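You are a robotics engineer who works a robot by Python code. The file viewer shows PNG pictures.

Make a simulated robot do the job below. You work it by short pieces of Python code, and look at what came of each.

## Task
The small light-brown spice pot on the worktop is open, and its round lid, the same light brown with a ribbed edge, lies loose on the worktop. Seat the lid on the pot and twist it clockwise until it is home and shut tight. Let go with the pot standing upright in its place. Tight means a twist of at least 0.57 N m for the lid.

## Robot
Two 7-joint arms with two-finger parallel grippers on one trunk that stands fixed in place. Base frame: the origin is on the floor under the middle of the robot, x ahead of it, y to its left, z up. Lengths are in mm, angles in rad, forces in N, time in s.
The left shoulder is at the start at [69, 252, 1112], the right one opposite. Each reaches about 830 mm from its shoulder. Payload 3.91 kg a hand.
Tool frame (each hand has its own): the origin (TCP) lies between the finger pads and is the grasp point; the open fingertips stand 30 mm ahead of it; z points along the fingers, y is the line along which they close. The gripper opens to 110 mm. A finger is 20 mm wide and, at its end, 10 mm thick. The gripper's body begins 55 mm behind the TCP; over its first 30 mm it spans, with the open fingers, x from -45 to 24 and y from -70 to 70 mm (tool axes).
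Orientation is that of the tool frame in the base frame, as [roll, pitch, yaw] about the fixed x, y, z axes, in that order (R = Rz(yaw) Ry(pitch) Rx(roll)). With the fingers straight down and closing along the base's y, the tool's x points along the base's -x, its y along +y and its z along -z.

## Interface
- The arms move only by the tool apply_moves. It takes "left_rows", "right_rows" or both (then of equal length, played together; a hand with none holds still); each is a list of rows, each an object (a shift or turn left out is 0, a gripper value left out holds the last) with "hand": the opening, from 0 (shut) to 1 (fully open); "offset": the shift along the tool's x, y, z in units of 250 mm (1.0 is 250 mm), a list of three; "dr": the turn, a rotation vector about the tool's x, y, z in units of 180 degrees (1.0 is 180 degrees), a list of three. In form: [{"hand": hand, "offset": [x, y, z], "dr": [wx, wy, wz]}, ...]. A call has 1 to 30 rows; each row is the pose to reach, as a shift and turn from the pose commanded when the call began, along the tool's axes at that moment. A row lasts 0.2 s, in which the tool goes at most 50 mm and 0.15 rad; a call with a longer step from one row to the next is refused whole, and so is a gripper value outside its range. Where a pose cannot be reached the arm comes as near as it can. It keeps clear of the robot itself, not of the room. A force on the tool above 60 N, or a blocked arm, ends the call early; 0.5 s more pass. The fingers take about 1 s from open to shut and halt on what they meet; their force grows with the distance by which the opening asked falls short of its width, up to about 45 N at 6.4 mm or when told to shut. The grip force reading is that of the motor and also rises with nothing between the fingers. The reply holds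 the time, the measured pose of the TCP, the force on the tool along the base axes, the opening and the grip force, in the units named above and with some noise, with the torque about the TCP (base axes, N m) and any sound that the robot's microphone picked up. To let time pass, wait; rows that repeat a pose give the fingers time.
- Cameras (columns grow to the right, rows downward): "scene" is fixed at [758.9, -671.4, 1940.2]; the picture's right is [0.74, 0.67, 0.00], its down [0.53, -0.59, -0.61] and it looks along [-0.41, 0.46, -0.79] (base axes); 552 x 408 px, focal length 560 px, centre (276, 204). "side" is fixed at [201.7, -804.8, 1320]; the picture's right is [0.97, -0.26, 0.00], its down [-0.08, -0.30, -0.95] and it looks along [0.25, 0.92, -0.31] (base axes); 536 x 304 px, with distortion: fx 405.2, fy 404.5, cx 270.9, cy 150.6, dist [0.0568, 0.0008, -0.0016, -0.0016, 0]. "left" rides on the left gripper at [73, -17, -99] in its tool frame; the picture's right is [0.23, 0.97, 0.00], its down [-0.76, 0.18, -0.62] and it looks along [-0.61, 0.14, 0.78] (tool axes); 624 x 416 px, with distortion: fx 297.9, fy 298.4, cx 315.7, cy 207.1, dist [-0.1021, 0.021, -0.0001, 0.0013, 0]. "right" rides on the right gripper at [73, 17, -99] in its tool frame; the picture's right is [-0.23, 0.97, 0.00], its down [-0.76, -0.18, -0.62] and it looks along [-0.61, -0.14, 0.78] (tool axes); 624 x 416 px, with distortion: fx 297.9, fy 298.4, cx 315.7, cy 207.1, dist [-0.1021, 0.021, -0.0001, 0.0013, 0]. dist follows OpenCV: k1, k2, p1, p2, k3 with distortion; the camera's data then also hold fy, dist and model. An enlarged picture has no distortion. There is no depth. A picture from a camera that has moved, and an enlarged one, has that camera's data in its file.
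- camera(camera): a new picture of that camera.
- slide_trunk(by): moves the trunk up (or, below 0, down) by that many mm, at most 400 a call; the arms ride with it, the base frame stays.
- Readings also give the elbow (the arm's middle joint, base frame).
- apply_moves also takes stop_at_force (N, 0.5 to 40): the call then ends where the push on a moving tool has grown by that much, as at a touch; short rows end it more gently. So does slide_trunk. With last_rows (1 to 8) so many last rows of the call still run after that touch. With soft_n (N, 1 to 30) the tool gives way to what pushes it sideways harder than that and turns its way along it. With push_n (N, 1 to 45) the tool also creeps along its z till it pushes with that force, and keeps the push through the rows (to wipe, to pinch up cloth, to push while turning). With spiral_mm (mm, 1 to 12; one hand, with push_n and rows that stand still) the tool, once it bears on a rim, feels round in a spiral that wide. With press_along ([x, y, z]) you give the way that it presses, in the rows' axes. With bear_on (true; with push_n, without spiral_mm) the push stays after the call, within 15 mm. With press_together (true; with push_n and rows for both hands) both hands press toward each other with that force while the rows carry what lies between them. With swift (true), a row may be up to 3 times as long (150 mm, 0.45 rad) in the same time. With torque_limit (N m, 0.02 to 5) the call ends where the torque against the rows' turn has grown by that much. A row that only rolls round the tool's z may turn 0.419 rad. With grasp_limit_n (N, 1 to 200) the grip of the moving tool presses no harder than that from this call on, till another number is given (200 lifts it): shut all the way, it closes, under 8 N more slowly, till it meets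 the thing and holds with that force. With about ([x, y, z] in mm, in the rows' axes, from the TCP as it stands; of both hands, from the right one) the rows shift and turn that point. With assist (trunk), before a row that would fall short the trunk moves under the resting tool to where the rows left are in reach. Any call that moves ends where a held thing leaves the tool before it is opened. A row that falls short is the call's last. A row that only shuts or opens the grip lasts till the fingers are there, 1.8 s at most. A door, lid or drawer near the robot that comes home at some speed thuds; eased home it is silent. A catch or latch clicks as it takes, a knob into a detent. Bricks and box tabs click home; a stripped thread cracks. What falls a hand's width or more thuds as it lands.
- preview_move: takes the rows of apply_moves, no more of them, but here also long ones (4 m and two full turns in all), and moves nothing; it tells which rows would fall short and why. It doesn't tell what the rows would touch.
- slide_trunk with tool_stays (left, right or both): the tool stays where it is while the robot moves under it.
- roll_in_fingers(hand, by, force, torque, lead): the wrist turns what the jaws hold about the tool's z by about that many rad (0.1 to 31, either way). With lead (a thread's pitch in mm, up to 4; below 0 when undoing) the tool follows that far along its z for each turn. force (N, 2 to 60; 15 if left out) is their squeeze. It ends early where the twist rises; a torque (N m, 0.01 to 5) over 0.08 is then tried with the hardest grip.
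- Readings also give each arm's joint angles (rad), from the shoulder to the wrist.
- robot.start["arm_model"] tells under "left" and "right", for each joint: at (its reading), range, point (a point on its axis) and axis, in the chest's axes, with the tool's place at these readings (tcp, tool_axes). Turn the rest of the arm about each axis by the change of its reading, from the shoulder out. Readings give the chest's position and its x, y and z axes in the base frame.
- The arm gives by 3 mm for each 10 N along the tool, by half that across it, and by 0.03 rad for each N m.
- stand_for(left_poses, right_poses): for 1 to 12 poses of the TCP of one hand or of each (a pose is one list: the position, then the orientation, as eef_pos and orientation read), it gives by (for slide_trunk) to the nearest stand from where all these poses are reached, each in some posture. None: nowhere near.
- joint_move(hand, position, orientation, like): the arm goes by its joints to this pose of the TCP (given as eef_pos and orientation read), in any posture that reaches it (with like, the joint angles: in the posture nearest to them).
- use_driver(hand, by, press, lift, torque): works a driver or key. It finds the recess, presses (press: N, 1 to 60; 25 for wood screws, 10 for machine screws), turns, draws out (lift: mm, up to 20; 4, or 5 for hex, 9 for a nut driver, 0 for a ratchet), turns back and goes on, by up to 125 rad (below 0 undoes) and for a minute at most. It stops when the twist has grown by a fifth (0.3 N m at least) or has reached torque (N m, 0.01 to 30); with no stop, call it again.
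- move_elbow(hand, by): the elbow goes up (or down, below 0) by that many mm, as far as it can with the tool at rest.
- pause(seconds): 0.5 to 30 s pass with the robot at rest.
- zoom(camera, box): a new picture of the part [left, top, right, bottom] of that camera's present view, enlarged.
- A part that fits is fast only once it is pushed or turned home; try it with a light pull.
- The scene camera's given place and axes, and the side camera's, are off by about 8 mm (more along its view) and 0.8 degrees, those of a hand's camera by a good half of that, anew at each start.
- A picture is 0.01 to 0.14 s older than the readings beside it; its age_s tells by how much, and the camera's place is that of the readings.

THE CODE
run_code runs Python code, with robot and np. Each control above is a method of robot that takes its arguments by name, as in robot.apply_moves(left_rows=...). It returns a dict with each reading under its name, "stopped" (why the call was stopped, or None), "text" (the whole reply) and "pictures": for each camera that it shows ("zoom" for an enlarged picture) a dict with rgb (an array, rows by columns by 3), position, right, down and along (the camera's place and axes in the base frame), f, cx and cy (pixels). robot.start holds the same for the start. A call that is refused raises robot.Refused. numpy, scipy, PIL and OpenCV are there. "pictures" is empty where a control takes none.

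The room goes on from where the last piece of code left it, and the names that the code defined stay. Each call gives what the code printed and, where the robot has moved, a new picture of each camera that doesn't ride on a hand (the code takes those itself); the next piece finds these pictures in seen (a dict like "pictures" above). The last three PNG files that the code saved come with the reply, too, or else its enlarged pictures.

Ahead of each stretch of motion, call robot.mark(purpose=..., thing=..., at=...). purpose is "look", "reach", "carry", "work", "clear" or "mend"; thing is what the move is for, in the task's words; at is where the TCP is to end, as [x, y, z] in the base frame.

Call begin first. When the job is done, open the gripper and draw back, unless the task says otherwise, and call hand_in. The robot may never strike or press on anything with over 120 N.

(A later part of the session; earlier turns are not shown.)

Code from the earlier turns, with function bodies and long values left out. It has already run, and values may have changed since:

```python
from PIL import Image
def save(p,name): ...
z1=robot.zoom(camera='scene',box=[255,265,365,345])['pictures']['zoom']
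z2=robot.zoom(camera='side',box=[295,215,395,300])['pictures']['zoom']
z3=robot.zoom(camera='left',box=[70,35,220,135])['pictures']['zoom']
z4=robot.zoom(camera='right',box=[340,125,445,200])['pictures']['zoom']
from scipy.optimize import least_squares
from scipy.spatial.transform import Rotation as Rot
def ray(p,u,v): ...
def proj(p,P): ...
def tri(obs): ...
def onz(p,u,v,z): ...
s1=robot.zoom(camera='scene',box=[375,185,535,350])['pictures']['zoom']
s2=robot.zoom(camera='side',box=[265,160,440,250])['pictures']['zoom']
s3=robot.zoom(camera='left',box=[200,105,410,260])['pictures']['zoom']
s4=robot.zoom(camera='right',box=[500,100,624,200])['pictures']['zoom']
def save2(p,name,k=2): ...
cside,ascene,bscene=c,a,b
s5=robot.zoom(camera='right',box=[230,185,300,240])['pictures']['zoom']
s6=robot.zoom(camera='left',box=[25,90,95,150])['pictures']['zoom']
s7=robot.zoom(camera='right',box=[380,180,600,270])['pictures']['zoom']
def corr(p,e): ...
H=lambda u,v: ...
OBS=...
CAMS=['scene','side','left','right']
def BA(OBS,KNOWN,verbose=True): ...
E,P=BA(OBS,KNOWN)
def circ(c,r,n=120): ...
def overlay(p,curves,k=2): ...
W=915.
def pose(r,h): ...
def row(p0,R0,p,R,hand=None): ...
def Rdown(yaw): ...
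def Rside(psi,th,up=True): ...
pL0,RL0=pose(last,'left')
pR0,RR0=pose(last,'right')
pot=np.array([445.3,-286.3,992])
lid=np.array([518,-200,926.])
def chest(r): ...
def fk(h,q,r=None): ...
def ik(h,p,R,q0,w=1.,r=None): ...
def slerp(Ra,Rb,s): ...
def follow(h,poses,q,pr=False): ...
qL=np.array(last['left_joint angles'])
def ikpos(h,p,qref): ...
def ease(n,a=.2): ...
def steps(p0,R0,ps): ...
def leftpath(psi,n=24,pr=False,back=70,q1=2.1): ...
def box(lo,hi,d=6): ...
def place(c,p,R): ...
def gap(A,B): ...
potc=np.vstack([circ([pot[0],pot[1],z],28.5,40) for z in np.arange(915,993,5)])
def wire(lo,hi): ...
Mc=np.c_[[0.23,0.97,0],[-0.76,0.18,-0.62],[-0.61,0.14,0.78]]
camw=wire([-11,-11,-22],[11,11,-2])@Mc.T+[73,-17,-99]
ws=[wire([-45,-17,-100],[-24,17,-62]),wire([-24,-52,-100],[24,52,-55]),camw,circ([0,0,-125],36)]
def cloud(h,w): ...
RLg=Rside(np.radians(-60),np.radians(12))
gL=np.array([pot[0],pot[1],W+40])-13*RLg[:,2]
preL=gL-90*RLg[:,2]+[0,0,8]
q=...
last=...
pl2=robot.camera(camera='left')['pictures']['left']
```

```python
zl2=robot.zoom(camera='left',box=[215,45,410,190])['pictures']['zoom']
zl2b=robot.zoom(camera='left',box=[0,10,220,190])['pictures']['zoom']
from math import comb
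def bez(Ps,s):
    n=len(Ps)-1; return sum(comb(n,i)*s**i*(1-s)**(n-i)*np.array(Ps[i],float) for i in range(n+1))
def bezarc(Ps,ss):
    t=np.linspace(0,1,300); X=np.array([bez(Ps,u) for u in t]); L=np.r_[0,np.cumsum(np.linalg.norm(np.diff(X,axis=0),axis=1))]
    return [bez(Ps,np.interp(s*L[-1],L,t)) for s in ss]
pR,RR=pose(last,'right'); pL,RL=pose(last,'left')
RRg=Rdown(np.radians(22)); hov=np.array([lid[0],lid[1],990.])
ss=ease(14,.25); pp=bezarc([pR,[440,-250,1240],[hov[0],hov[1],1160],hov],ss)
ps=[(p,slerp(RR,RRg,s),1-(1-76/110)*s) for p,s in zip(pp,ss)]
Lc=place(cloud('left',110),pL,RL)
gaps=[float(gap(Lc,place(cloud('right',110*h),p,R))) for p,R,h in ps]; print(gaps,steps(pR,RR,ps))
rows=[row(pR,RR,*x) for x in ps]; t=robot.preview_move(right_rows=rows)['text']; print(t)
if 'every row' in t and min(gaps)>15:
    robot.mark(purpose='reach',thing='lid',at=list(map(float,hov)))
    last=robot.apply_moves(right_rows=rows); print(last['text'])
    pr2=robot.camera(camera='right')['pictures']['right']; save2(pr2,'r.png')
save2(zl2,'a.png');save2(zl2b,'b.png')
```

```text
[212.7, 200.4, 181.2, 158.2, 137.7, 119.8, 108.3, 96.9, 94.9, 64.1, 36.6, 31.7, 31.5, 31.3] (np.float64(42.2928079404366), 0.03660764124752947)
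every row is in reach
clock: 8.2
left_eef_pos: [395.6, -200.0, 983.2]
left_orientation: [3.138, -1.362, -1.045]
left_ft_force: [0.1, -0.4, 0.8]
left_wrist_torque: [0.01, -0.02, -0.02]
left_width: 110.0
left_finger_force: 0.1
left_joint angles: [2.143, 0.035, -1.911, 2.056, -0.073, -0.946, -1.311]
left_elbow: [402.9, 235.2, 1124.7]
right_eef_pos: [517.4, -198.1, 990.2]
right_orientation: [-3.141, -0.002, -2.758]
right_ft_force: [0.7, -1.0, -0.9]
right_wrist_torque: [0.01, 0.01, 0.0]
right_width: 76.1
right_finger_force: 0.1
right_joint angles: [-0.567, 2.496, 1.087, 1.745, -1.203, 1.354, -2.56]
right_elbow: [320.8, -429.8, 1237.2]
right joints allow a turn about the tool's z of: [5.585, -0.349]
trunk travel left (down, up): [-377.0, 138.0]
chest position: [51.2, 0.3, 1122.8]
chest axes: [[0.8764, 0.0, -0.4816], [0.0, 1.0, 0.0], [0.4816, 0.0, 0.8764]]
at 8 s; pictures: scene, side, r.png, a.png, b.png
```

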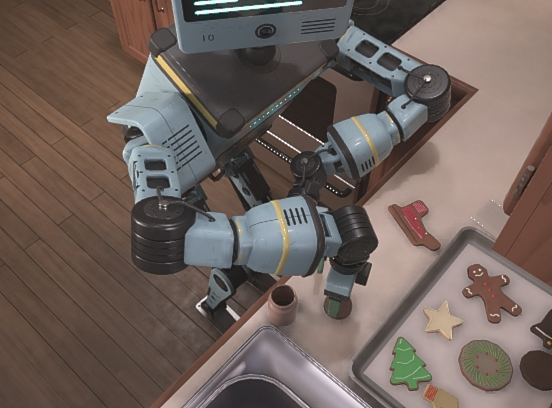

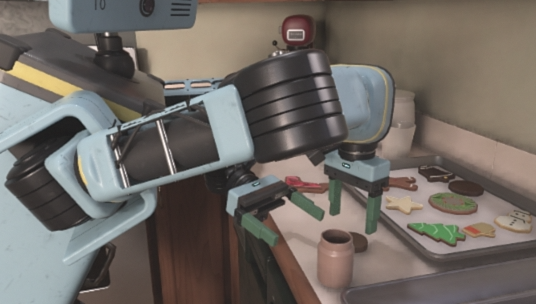

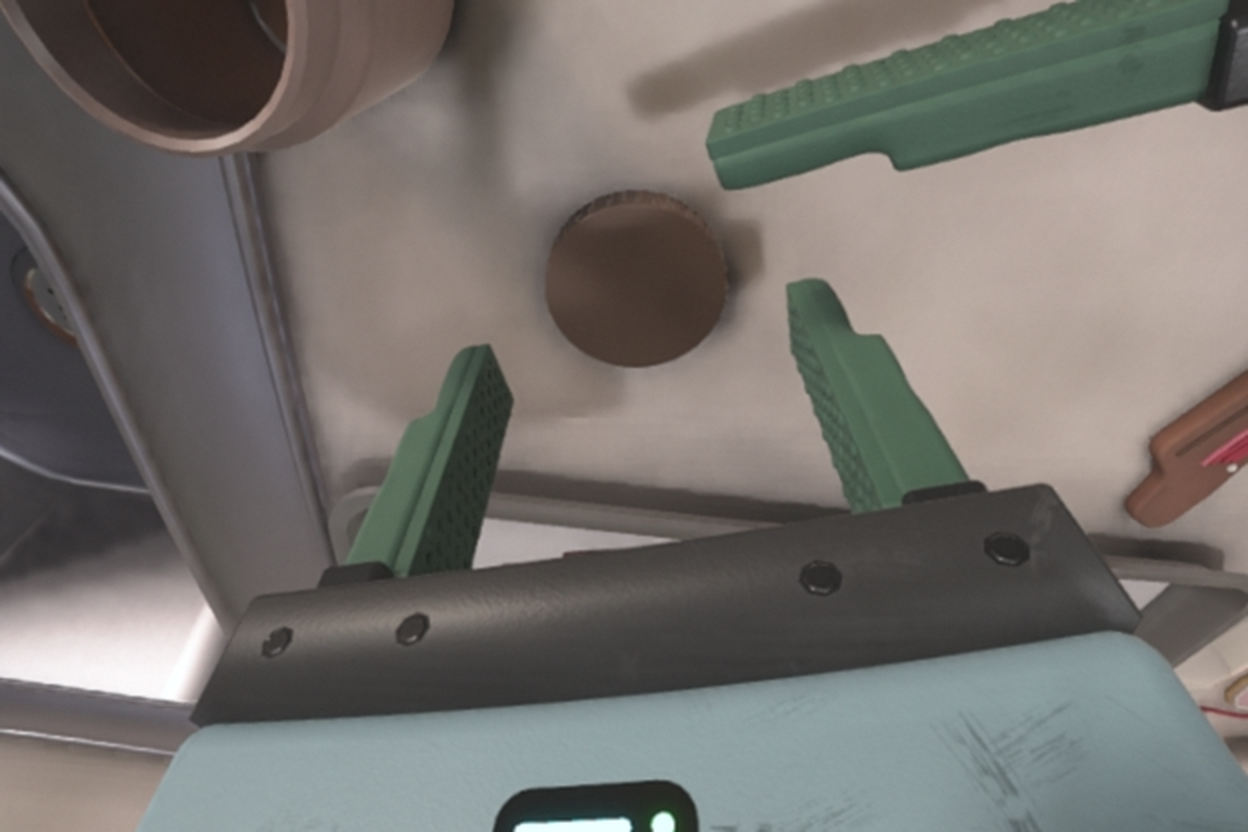

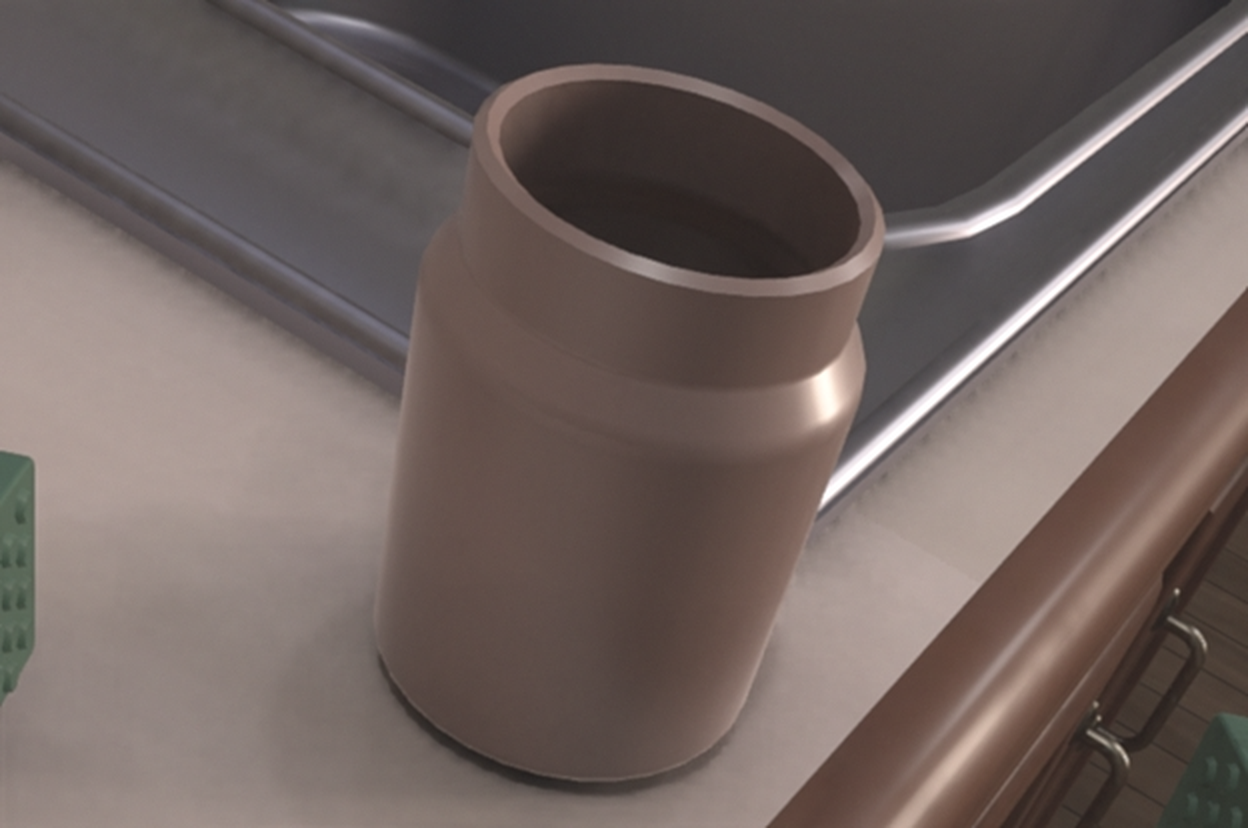

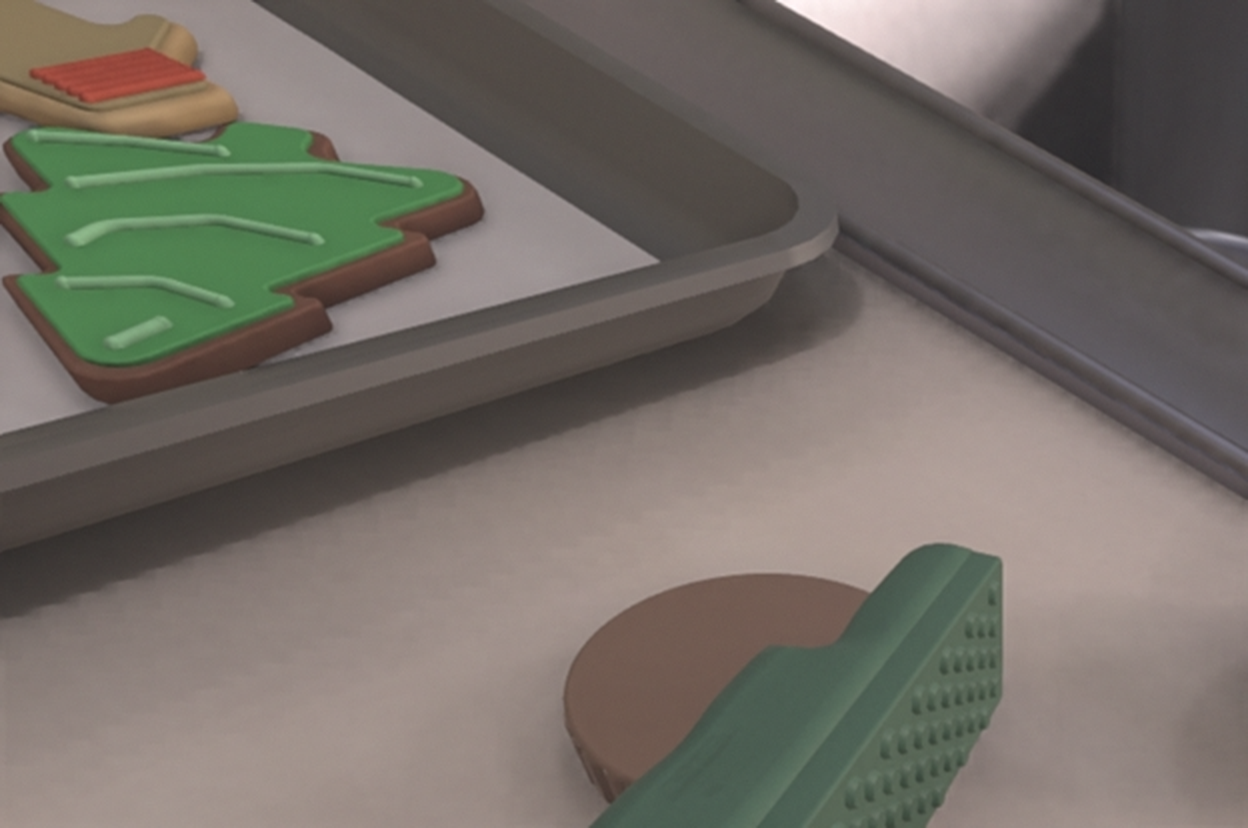

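```python
zr2=robot.zoom(camera='right',box=[220,45,460,210])['pictures']['zoom']
zl3=robot.zoom(camera='left',box=[90,40,460,230])['pictures']['zoom']
zs3=robot.zoom(camera='side',box=[260,190,400,265])['pictures']['zoom']
pR,RR=pose(last,'right'); pL,RL=pose(last,'left')
def tips(w): return [wire([-11,w/2,10],[11,w/2+10,30]),wire([-11,-w/2-10,10],[11,-w/2,30])]
cur=[place(t,pR,RR) for t in tips(76.1)]+[place(t,pL,RL) for t in tips(110)]+[circ(lid,28,60),circ(pot,24.5,60)]
Image.fromarray(overlay(corr(zr2,E['right']),cur)).save('a.png')
Image.fromarray(overlay(corr(zl3,E['left']),cur)).save('b.png')
Image.fromarray(overlay(corr(zs3,E['side']),cur)).save('c.png')
```

```text
at 8 s; pictures: a.png, b.png, c.png
```

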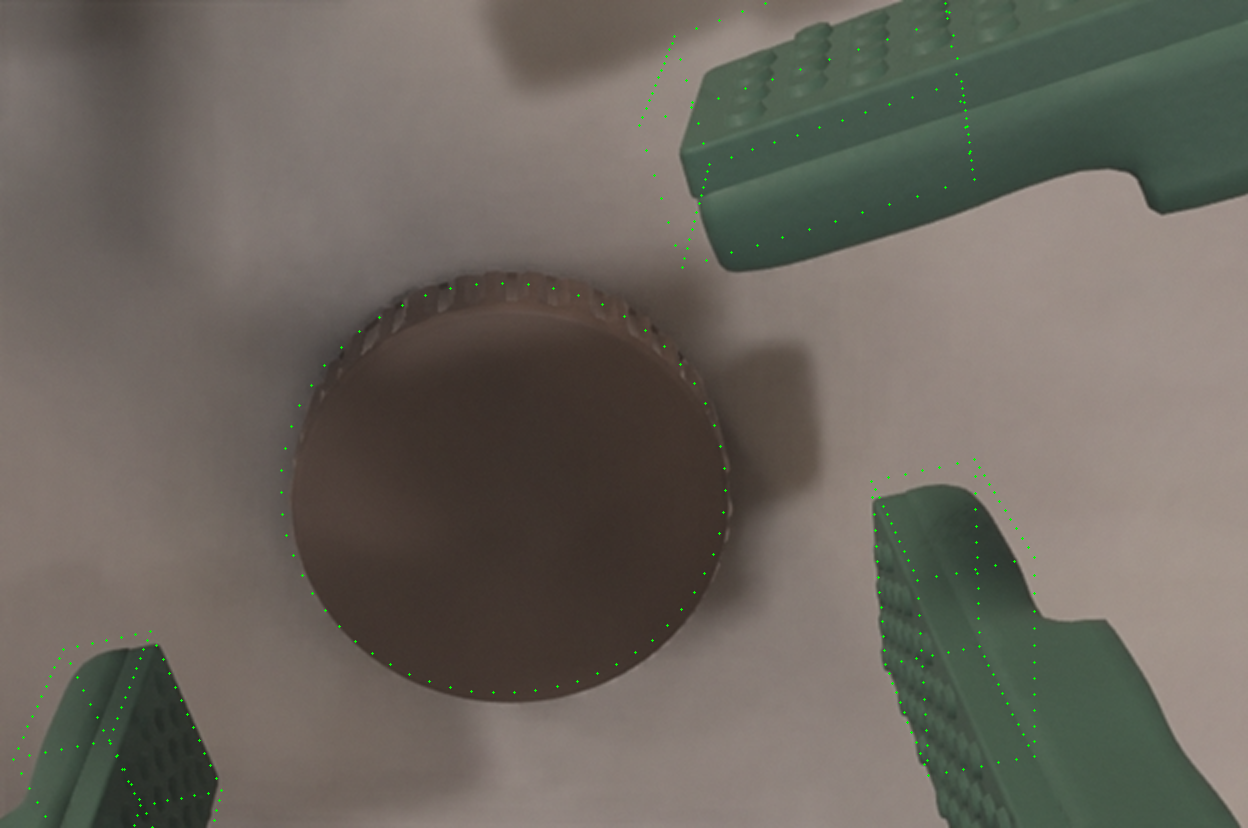

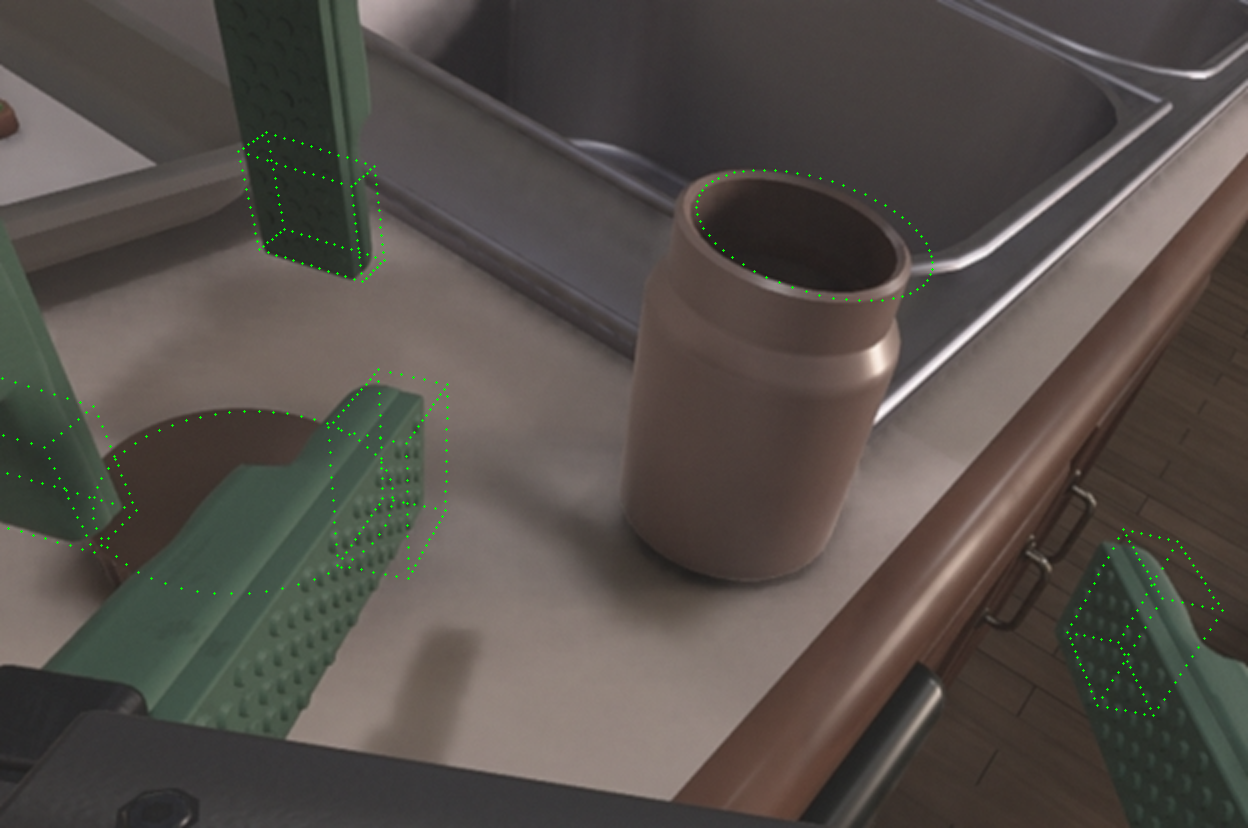

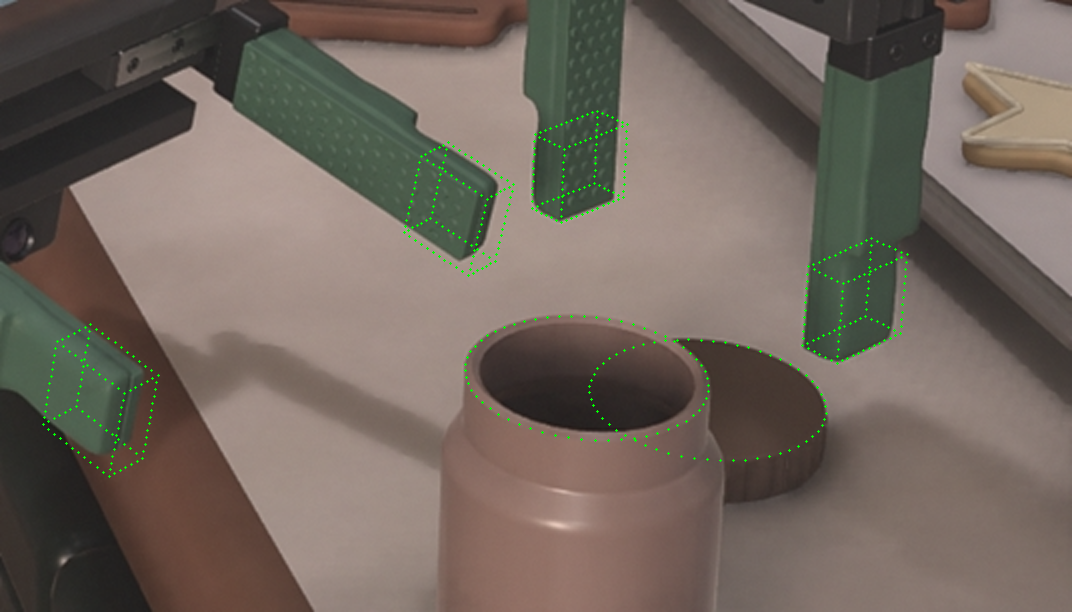

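```python
ST={'L0':(pL0,RL0),'R0':(pR0,RR0),'L1':(pL,RL),'R1':(pR,RR),'L1a':(np.array([395.4,-199.8,983.3]),Rot.from_euler('xyz',[3.135,-1.36,-1.039]).as_matrix())}
def tag(p,cam,st=None): p['cam']=cam;p['st']=st
for p in (z1,s1,ascene,bscene): tag(p,'scene')
for p in (z2,s2,cside,zs3): tag(p,'side')
for p in (z3,s3,s6): tag(p,'left','L0')
for p in (z4,s4,s5,s7): tag(p,'right','R0')
for p in (zl2,zl2b): tag(p,'left','L1a')
tag(zl3,'left','L1');tag(zr2,'right','R1');tag(pr2,'right','R1')
PT={n:[o[1:4] for o in v] for n,v in OBS.items() if n not in('rim','lid')}
PT['tr1']=[(zl2b,*H(417,181)),(s7,*H(99,528))]
PT['tr2']=[(zl2b,*H(112,343)),(s7,*H(272,446)),(s3,*H(54,468)),(s2,*H(897,423)),(s1,*H(358,764))]
PT['tr3']=[(zl2b,*H(229,302)),(s7,*H(223,461)),(s2,*H(947,447))]
TIP=[(zr2,'R1',[10,38,30],*H(874,499)),(zr2,'R1',[10,-38,30],*H(159,645)),(zr2,'R1',[-10,-38,30],*H(218,778)),
(zr2,'L1',[10,-55,30],*H(681,154)),(zr2,'L1',[-10,-55,30],*H(706,73)),
(zl3,'L1',[10,-55,30],*H(423,396)),(zl3,'L1',[-10,-55,30],*H(424,502)),(zl3,'L1',[10,55,30],*H(1104,543)),(zl3,'L1',[-10,55,30],*H(1057,632)),
(zl3,'R1',[10,-38,30],*H(356,279)),(zl3,'R1',[-10,-38,30],*H(262,250)),
(zs3,'L1',[-10,-55,30],*H(462,260)),(zs3,'R1',[10,38,30],*H(561,220)),(zs3,'R1',[-10,38,30],*H(613,200)),
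(cside,'R0',[0,-64,30],247,279.5),(cside,'L0',[0,-64,30],305.5,173.8),(ascene,'R0',[0,-64,30],205,368),(bscene,'L0',[0,-64,30],195,376)]
HH=lambda L:[H(*x) for x in L]
CIR={'rim':[(zl2,HH([(600,65),(471,140),(490,97),(760,296),(885,232),(800,125),(700,78),(600,260),(520,206),(850,278)])),
            (z1,HH([(284,199),(157,315),(410,315),(284,435)])),(z4,HH([(430,409),(252,575),(603,540),(410,708)])),
            (zs3,HH([(464,370),(709,385),(575,315),(600,440)])),(z3,[(58,150),(112,105),(220,213),(165,259)]),(pr2,HH([(195,155),(100,120),(20,32)]))],
     'lid':[(zr2,HH([(512,702),(293,505),(727,505),(512,307),(360,645),(660,648),(370,355),(660,360)])),
            (zl2b,HH([(765,573),(567,700),(620,613),(860,590),(630,780)])),(z1,HH([(828,275),(693,400),(974,405),(840,528)])),
            (z4,HH([(895,748),(758,630),(965,464),(1060,675)])),(zs3,HH([(826,410),(690,338),(740,461)]))]}
def BA2(fix,links=(('L1','L1a',.4),),pr=True):
    sts=list(ST); pn=list(PT); cn=list(CIR); o1=24;o2=o1+6*len(sts);o3=o2+3*len(pn)
    def unpack(x):
        return ({c:x[6*i:6*i+6] for i,c in enumerate(CAMS)},{s:x[o1+6*i:o1+6*i+6] for i,s in enumerate(sts)},
                {n:x[o2+3*i:o2+3*i+3] for i,n in enumerate(pn)},{n:x[o3+4*i:o3+4*i+4] for i,n in enumerate(cn)})
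    def res(x):
        E,D,X,C=unpack(x); r=[]; cache={}
        def cp(p):
            if id(p) not in cache: cache[id(p)]=full(p,E,D)
            return cache[id(p)]
        for c in CAMS:
            k=1 if c in('scene','side') else .55
            r+=list(E[c][:3]/(np.array([5,5,8])*k))+list(E[c][3:]/(np.radians(.5)*k))
        for s in sts: r+=list(D[s][:3]/(.05 if s==fix else 3))+list(D[s][3:]/.005)
        for a,b,sg in links: r+=list((D[a][:3]-D[b][:3])/sg)+list((D[a][3:]-D[b][3:])/(sg*.003))
        def pe(p,Xp,u,v,sg):
            q=cp(p); d=(Xp-q['position'])@q['along']; return list((proj(q,Xp)[0]-[u,v])*d/p['f']/sg)
        for n in pn:
            for p,u,v in PT[n]: r+=pe(p,X[n],u,v,.5)
        for p,s,t,u,v in TIP: r+=pe(p,ST[s][0]+D[s][:3]+Rot.from_rotvec(D[s][3:]).apply(ST[s][1]@t),u,v,1.5 if s[1]=='0' else .5)
        for n in cn:
            for p,L in CIR[n]:
                for u,v in L: r.append((np.linalg.norm(onz(cp(p),u,v,C[n][2])[:2]-C[n][:2])-C[n][3])/.6)
        return np.array(r)
    x0=np.r_[np.zeros(o2),np.ravel([tri(PT[n])[0] for n in pn]),np.ravel([C0[n] for n in cn])]
    s=least_squares(res,x0,x_scale='jac',loss='soft_l1'); E,D,X,C=unpack(s.x); sd=unpack(np.sqrt(np.diag(np.linalg.inv(s.jac.T@s.jac))))
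    print('cost',s.cost,len(s.fun),np.abs(s.fun).max())
    for c in CAMS: print(c,E[c][:3].round(1),np.degrees(E[c][3:]).round(2))
    for c in sts: print(c,D[c][:3].round(1),np.degrees(D[c][3:]).round(2))
    for n in cn: print(n,C[n].round(1),sd[3][n].round(1))
    print({n:round(X[n][2],1) for n in pn})
    return E,D,X,C
def full(p,E,D):
    q=corr(p,E[p['cam']])
    if p['st']:
        d=D[p['st']];o=ST[p['st']][0];Rr=Rot.from_rotvec(d[3:]).as_matrix()
        q['position']=o+d[:3]+Rr@(q['position']-o)
        for k in('right','down','along'): q[k]=Rr@q[k]
    return q
C0={'rim':[*pot,24.5],'lid':[*lid,28]}
E,D,X,C=BA2('R1')
cur=[circ(C['lid'],C['lid'][3],60),circ(C['lid'][:3]-[0,0,11],C['lid'][3]+.5,60),circ(C['rim'],C['rim'][3],60),circ([*C['rim'][:2],C['lid'][2]-11],27,60),circ([*C['rim'][:2],C['rim'][2]-20],28.3,60)]
Image.fromarray(overlay(full(zr2,E,D),cur)).save('a.png')
Image.fromarray(overlay(full(zl2,E,D),cur)).save('b.png')
Image.fromarray(overlay(full(z2,E,D),cur)).save('c.png')
```

```text
cost 30.520087992196764 253 1.8569323390187975
scene [ 3.2  0.8 -4.3] [-0.91  0.53 -0.08]
side [ 0.9 -0.7  6.4] [-0.44 -0.06  0.36]
left [ 1.2  0.5 -3.9] [-0.27 -0.09 -0.16]
right [-1.6 -3.7 -6.5] [-0.01 -0.09 -0.21]
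L0 [ 0.9 -1.4 -0. ] [ 0.1  -0.02 -0.02]
R0 [ 1.9  2.3 -1.6] [-0.08 -0.02 -0.03]
L1 [0.6 2.7 0.8] [ 0.12 -0.01  0.03]
R1 [-0. -0. -0.] [-0.12  0.02  0.05]
L1a [0.3 2.7 0.6] [ 0.12 -0.01  0.03]
rim [ 447.6 -284.6  990.8   24.6] [0.6 0.6 0.5 0.2]
lid [ 519.9 -199.   925.2   27.9] [0.6 0.5 0.6 0.2]
{'dot': np.float64(923.5), 'dot3': np.float64(924.3), 'line': np.float64(923.8), 'eye1': np.float64(928.5), 'eye2': np.float64(928.3), 'but3': np.float64(927.9), 'corner': np.float64(918.4), 'star1': np.float64(925.5), 'star2': np.float64(925.5), 'star3': np.float64(926.2), 'dr1': np.float64(743.3), 'dr2': np.float64(743.3), 'tr1': np.float64(926.2), 'tr2': np.float64(925.9), 'tr3': np.float64(926.2)}
at 8 s; pictures: a.png, b.png, c.png
```

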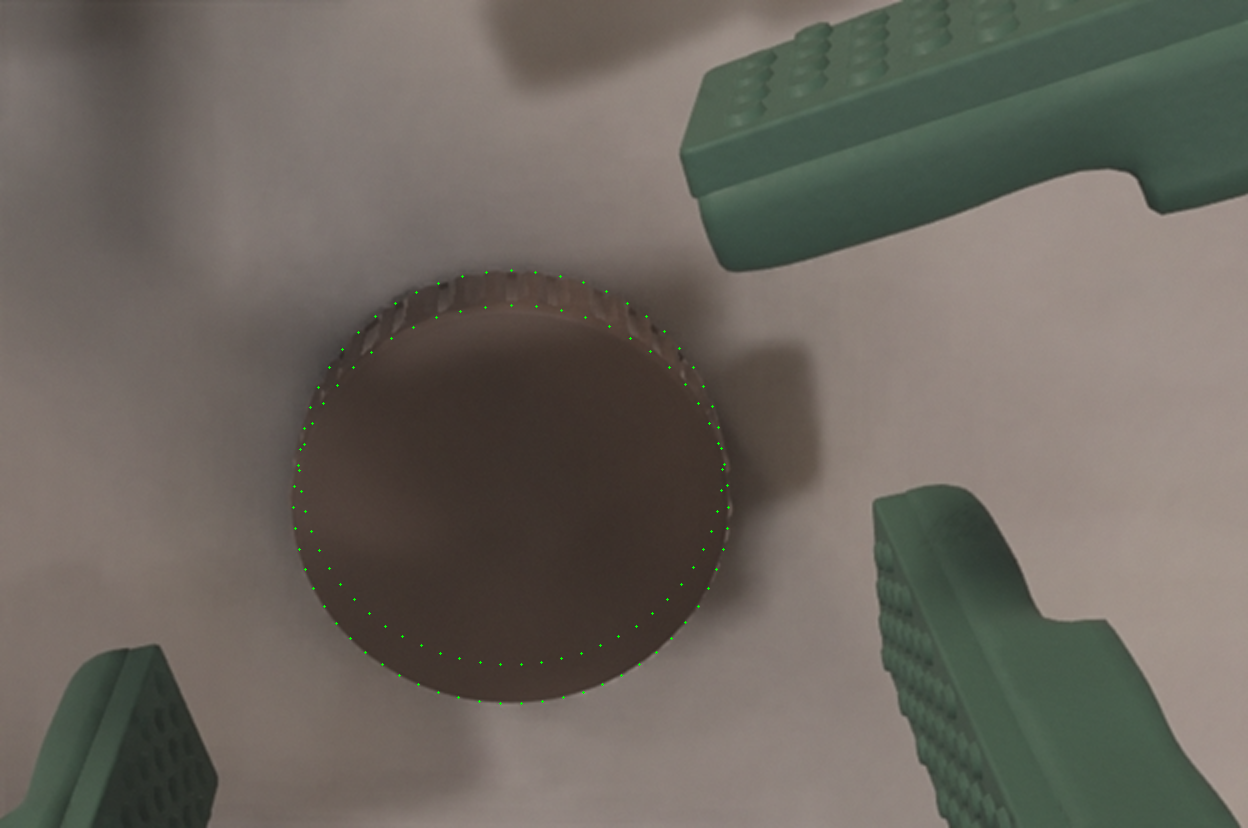

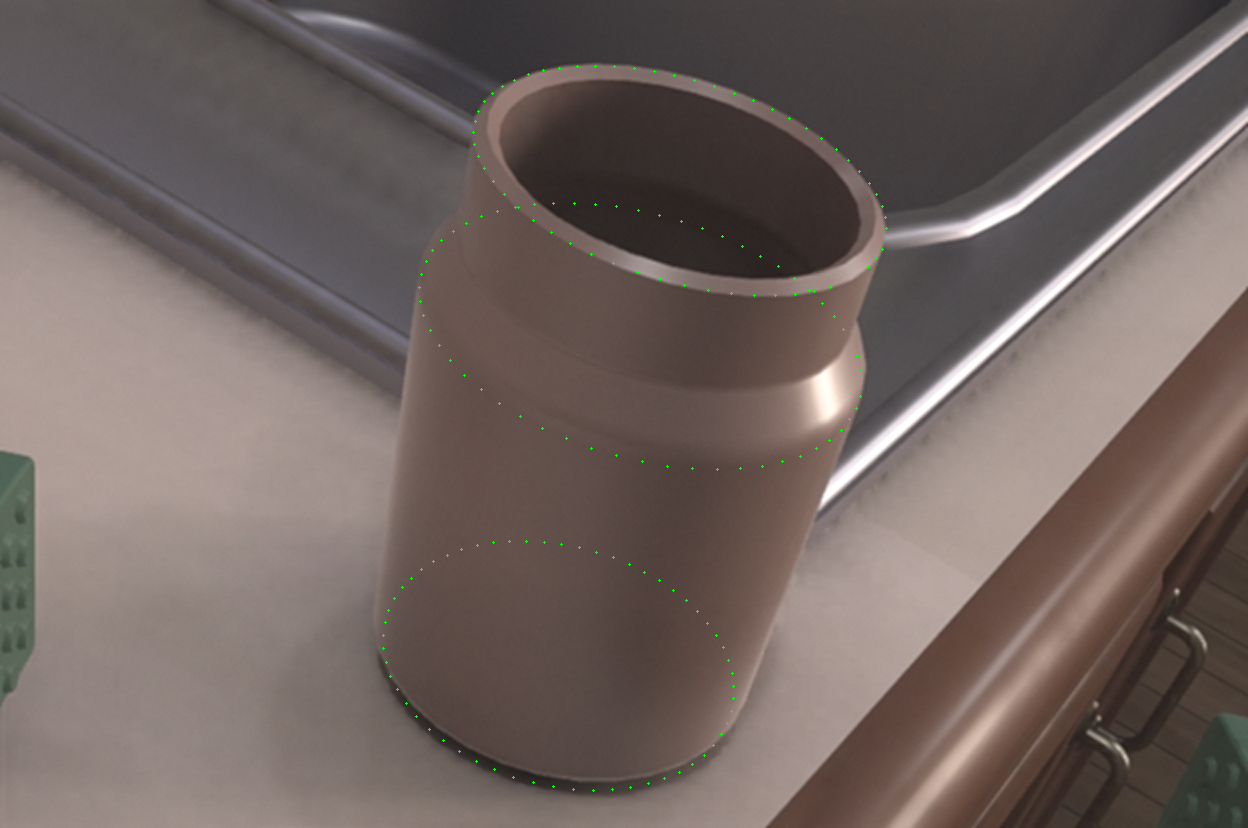

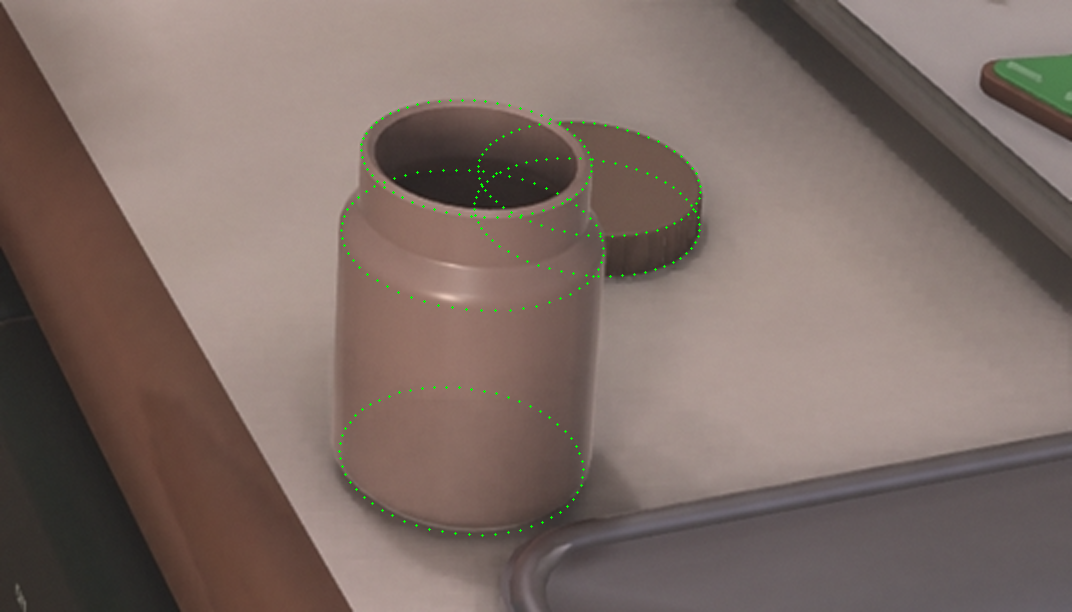

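```python
W=914.2; tg=np.array([519.9,-199.0,946.0])
pR,RR=pose(last,'right')
rows=[row(pR,RRg,pR+(tg-pR)*s,RRg,(76-10*s)/110) for s in (.2,.52,.8,.95,1)]
robot.mark(purpose='reach',thing='lid',at=list(map(float,tg)))
last=robot.apply_moves(right_rows=rows)
def show(r,hs=('left','right')):
    print('\n'.join(l for l in r['text'].split('\n') if not l.startswith(('chest axes','trunk')) and not any(l.startswith(h) for h in ('left','right') if h not in hs)),'\nstopped:',r['stopped'])
show(last,['right'])
err=np.array(last['right_eef_pos'])-tg; print(err, RRg.T@err)
if abs((RRg.T@err)[0])<1.6 and abs(err[2])<1.2 and abs(last['right_ft_force'][2])<4:
    last=robot.apply_moves(right_rows=[{'hand':0.0}]); show(last,['right'])
zr3=robot.zoom(camera='right',box=[220,70,430,210])['pictures']['zoom']; save2(zr3,'a.png')
zs4=robot.zoom(camera='side',box=[310,215,400,266])['pictures']['zoom']; save2(zs4,'b.png')
```

```text
clock: 9.8
right_eef_pos: [520.7, -198.6, 946.8]
right_orientation: [-3.141, 0.0, -2.758]
right_ft_force: [-0.1, 0.4, 0.3]
right_wrist_torque: [-0.03, -0.02, -0.02]
right_width: 65.4
right_finger_force: 0.0
right_joint angles: [-0.66, 2.492, 1.084, 1.754, -1.286, 1.295, -2.538]
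right_elbow: [333.2, -431.8, 1211.0]
right joints allow a turn about the tool's z of: [5.585, -0.349]
chest position: [51.3, 0.4, 1122.8] 
stopped: None
[0.8 0.4 0.8] [-0.89158972  0.07118827 -0.8       ]
clock: 10.8
right_eef_pos: [522.1, -199.6, 946.9]
right_orientation: [-3.141, 0.0, -2.758]
right_ft_force: [-0.3, -0.2, 0.3]
right_mean force: [0.21, 0.1, 0.2]
right_wrist_torque: [0.0, -0.02, -0.01]
right_width: 55.5
right_finger_force: 45.3
right_joint angles: [-0.658, 2.492, 1.082, 1.754, -1.285, 1.297, -2.538]
right_elbow: [333.2, -431.8, 1211.0]
right joints allow a turn about the tool's z of: [5.585, -0.349]
chest position: [51.2, 0.3, 1122.8] 
stopped: None
at 11 s; pictures: scene, side, a.png, b.png
```

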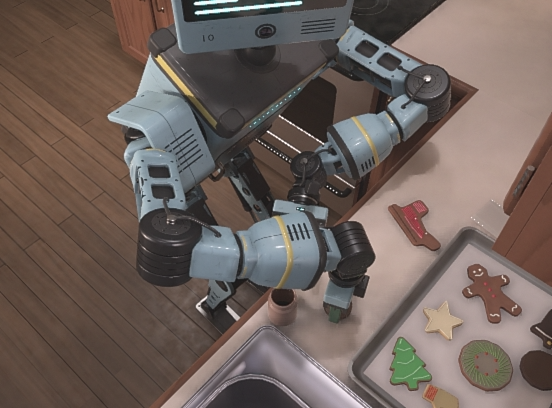

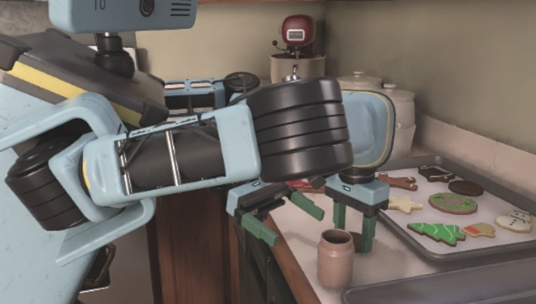

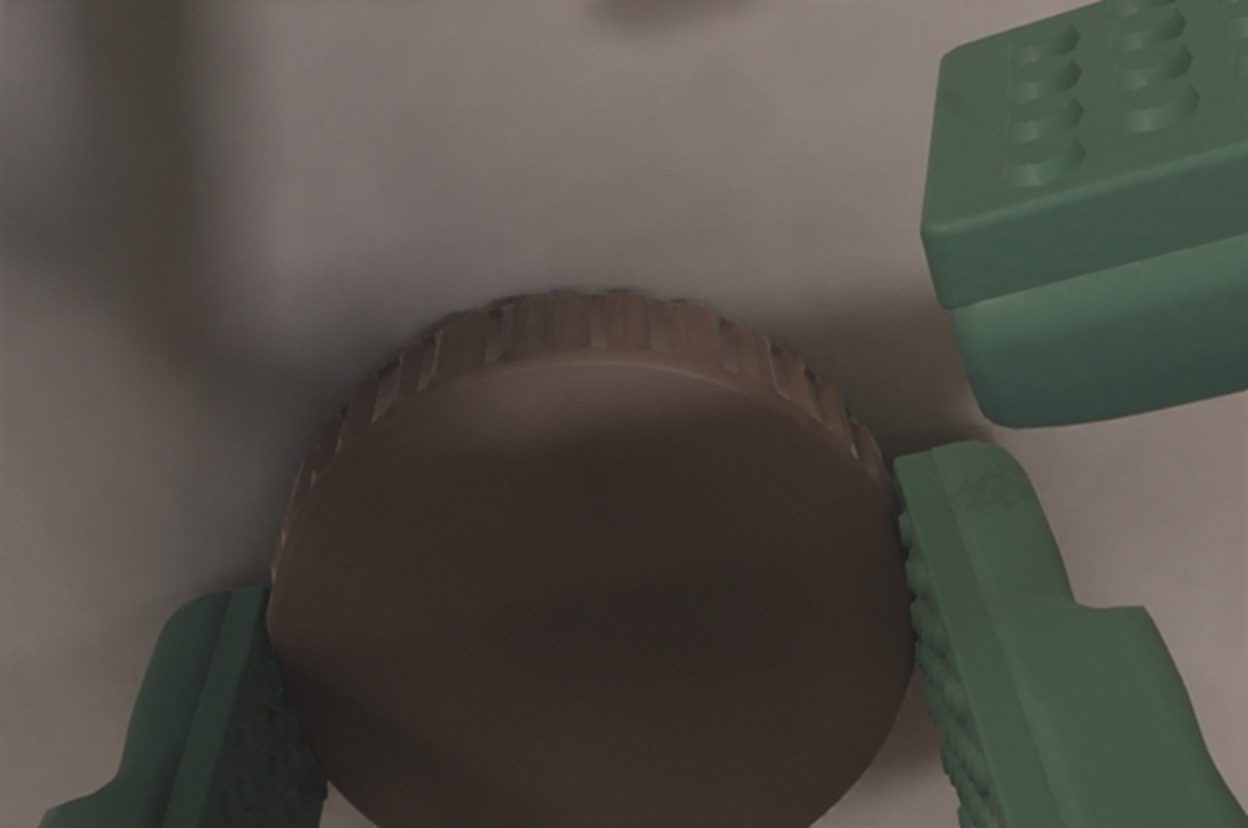

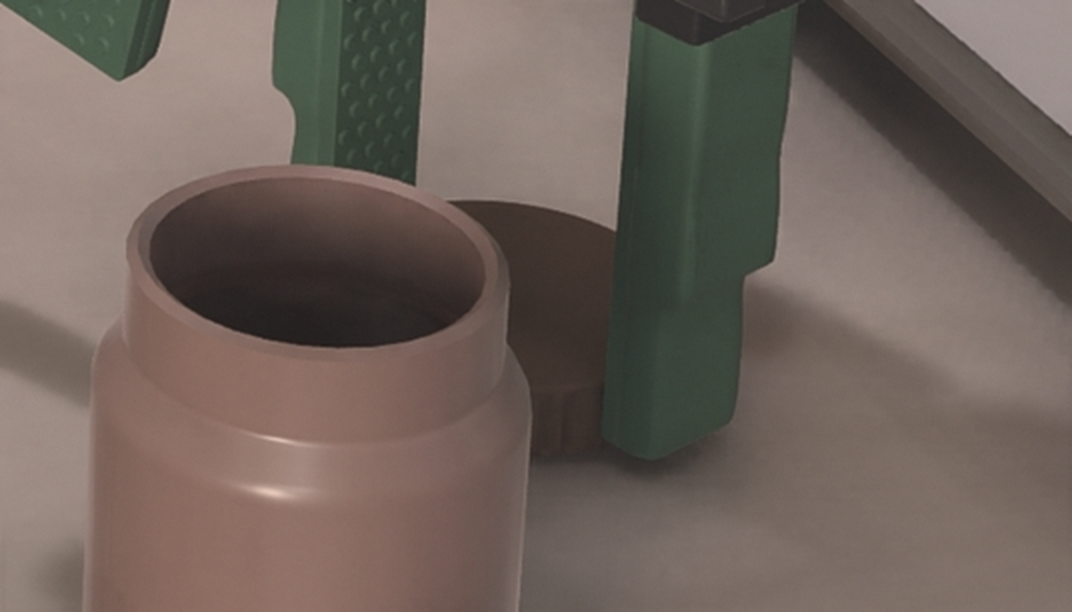

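```python
pR=np.array([521.2,-199.2,946.7]); pL=np.array([395.4,-199.8,983.4])
hovR=np.array([448.3,-284.3,1042.]); gL=np.array([447.0,-287.3,953.6])-13*RLg[:,2]
n=13
ssR=np.r_[ease(10,.3),np.ones(3)]; ssL=np.r_[np.zeros(3),ease(10,.3)]
ppR=bezarc([pR,pR+[0,0,85],[505,-220,1056],hovR],ssR)
ppL=[pL+(gL-pL)*s for s in ssL]; wL=[110-38*s for s in ssL]
lidc=np.vstack([circ([0,0,z],28.5,40) for z in (22,27,33)])
potc=np.vstack([circ([447.6,-284.6,z],28.5 if z<975 else 24.6,60) for z in np.arange(916,992,5)])
g1=[float(gap(place(cloud('left',w),a+[.6,2.7,.8],RLg),place(np.vstack([cloud('right',56),lidc]),b,RRg))) for a,b,w in zip(ppL,ppR,wL)]
g2=[float(gap(potc,place(np.vstack([cloud('right',56),lidc]),b,RRg))) for b in ppR]
g3=[float(gap(potc,place(cloud('left',w),a+[.6,2.7,.8],RLg))) for a,w in zip(ppL,wL)]
print(g1,g2,g3,sep='\n')
rl=[row(pL,RLg,a,RLg,w/110) for a,w in zip(ppL,wL)]; rr=[row(pR,RRg,b,RRg) for b in ppR]
t=robot.preview_move(left_rows=rl,right_rows=rr)['text']; print(t)
if 'every row' in t and min(g1)>12 and min(g2)>10 and min(g3)>5:
    robot.mark(purpose='carry',thing='lid',at=list(map(float,hovR)))
    last=robot.apply_moves(left_rows=rl,right_rows=rr); show(last)
    pl4=robot.camera(camera='left')['pictures']['left']; save2(pl4,'l.png')
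    zs5=robot.zoom(camera='side',box=[255,195,410,300])['pictures']['zoom']; save2(zs5,'b.png')
print(gL)
```

```text
[22.7, 31.2, 26.3, 18.9, 16.5, 27.0, 32.8, 36.3, 39.2, 40.5, 33.9, 29.7, 28.5]
[52.9, 55.3, 53.2, 46.8, 36.1, 22.6, 21.7, 20.4, 18.7, 18.3, 18.3, 18.3, 18.3]
[62.1, 62.1, 62.1, 60.0, 53.9, 44.2, 33.2, 23.5, 15.8, 11.4, 9.3, 7.9, 7.5]
every row is in reach
clock: 13.9
left_eef_pos: [440.5, -275.5, 956.1]
left_orientation: [3.134, -1.363, -1.044]
left_ft_force: [-0.4, 0.2, 0.2]
left_wrist_torque: [0.02, 0.0, 0.0]
left_width: 72.0
left_finger_force: 0.1
left_joint angles: [2.053, -0.152, -1.909, 1.667, -0.098, -0.759, -1.306]
left_elbow: [393.0, 175.4, 1096.4]
right_eef_pos: [446.6, -285.4, 1041.9]
right_orientation: [-3.141, 0.0, -2.758]
right_ft_force: [-0.5, 0.6, -0.7]
right_wrist_torque: [0.02, -0.01, -0.02]
right_width: 55.5
right_finger_force: 44.6
right_joint angles: [-0.386, 2.166, 1.098, 1.997, -1.194, 1.525, -2.602]
right_elbow: [237.6, -514.3, 1234.1]
left joints allow a turn about the tool's z of: [0.524, -2.793]
right joints allow a turn about the tool's z of: [5.934, -0.349]
chest position: [51.2, 0.3, 1123.1] 
stopped: None
[ 440.6420406  -276.28769128  956.30285198]
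at 14 s; pictures: scene, side, l.png, b.png
```

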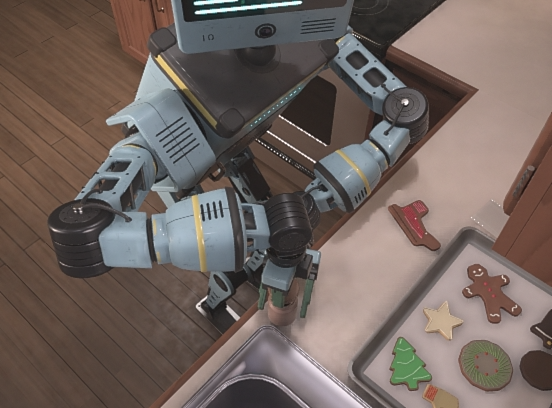

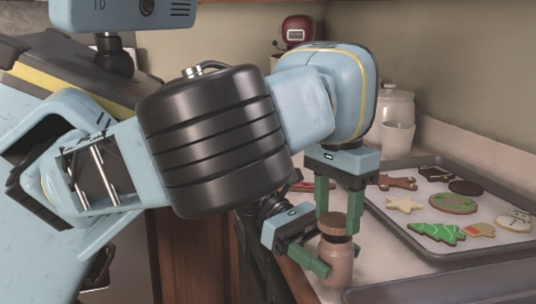

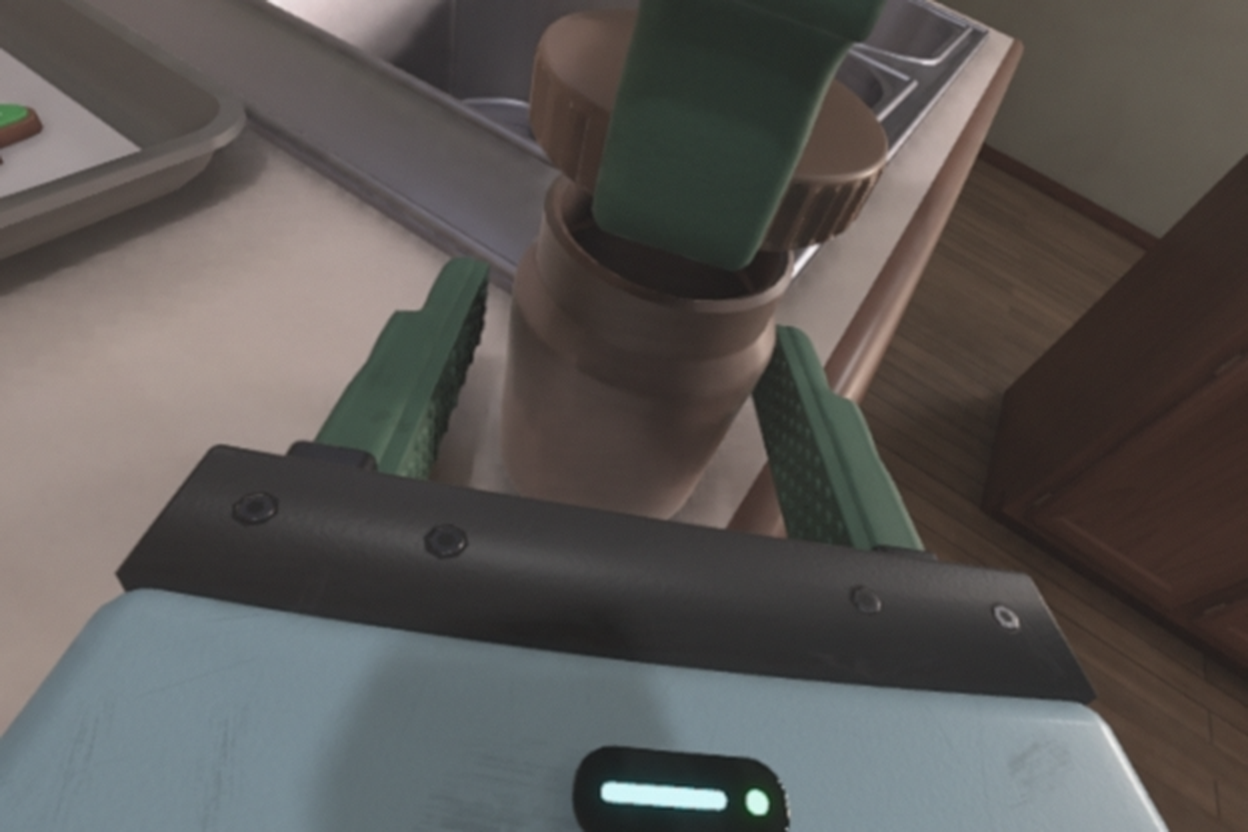

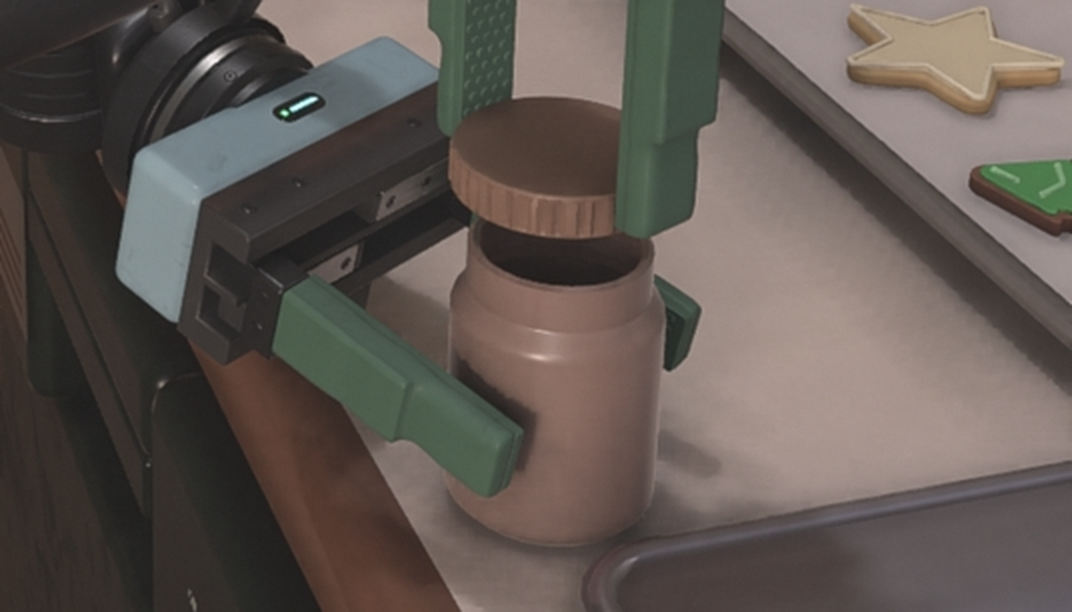

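```python
robot.mark(purpose='reach',thing='spice pot',at=list(map(float,gL)))
last=robot.apply_moves(left_rows=[{'hand':64/110},{'hand':57/110},{'hand':0.0}]); show(last)
zl6=robot.zoom(camera='left',box=[190,0,490,200])['pictures']['zoom']; save2(zl6,'a.png')
zs6=robot.zoom(camera='side',box=[285,202,385,259])['pictures']['zoom']; save2(zs6,'b.png')
zr6=robot.zoom(camera='right',box=[200,75,440,235])['pictures']['zoom']; save2(zr6,'c.png')
```

```text
clock: 15.3
left_eef_pos: [440.7, -275.5, 956.0]
left_orientation: [3.136, -1.361, -1.043]
left_ft_force: [0.2, 0.8, 0.1]
left_mean force: [-0.09, 0.22, 0.02]
left_wrist_torque: [0.01, 0.01, -0.01]
left_width: 56.2
left_finger_force: 45.0
left_joint angles: [2.053, -0.152, -1.909, 1.665, -0.098, -0.759, -1.306]
left_elbow: [393.0, 175.4, 1096.4]
right_eef_pos: [446.6, -285.4, 1041.9]
right_orientation: [-3.141, 0.0, -2.758]
right_ft_force: [0.0, -0.8, -0.9]
right_mean force: [0.09, -0.2, 0.13]
right_wrist_torque: [-0.05, 0.0, 0.05]
right_width: 55.5
right_finger_force: 45.1
right_joint angles: [-0.386, 2.166, 1.098, 1.997, -1.194, 1.525, -2.602]
right_elbow: [237.6, -514.3, 1234.1]
left joints allow a turn about the tool's z of: [0.524, -2.793]
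chest position: [51.2, 0.3, 1123.1] 
stopped: None
at 15 s; pictures: scene, side, a.png, b.png, c.png
```

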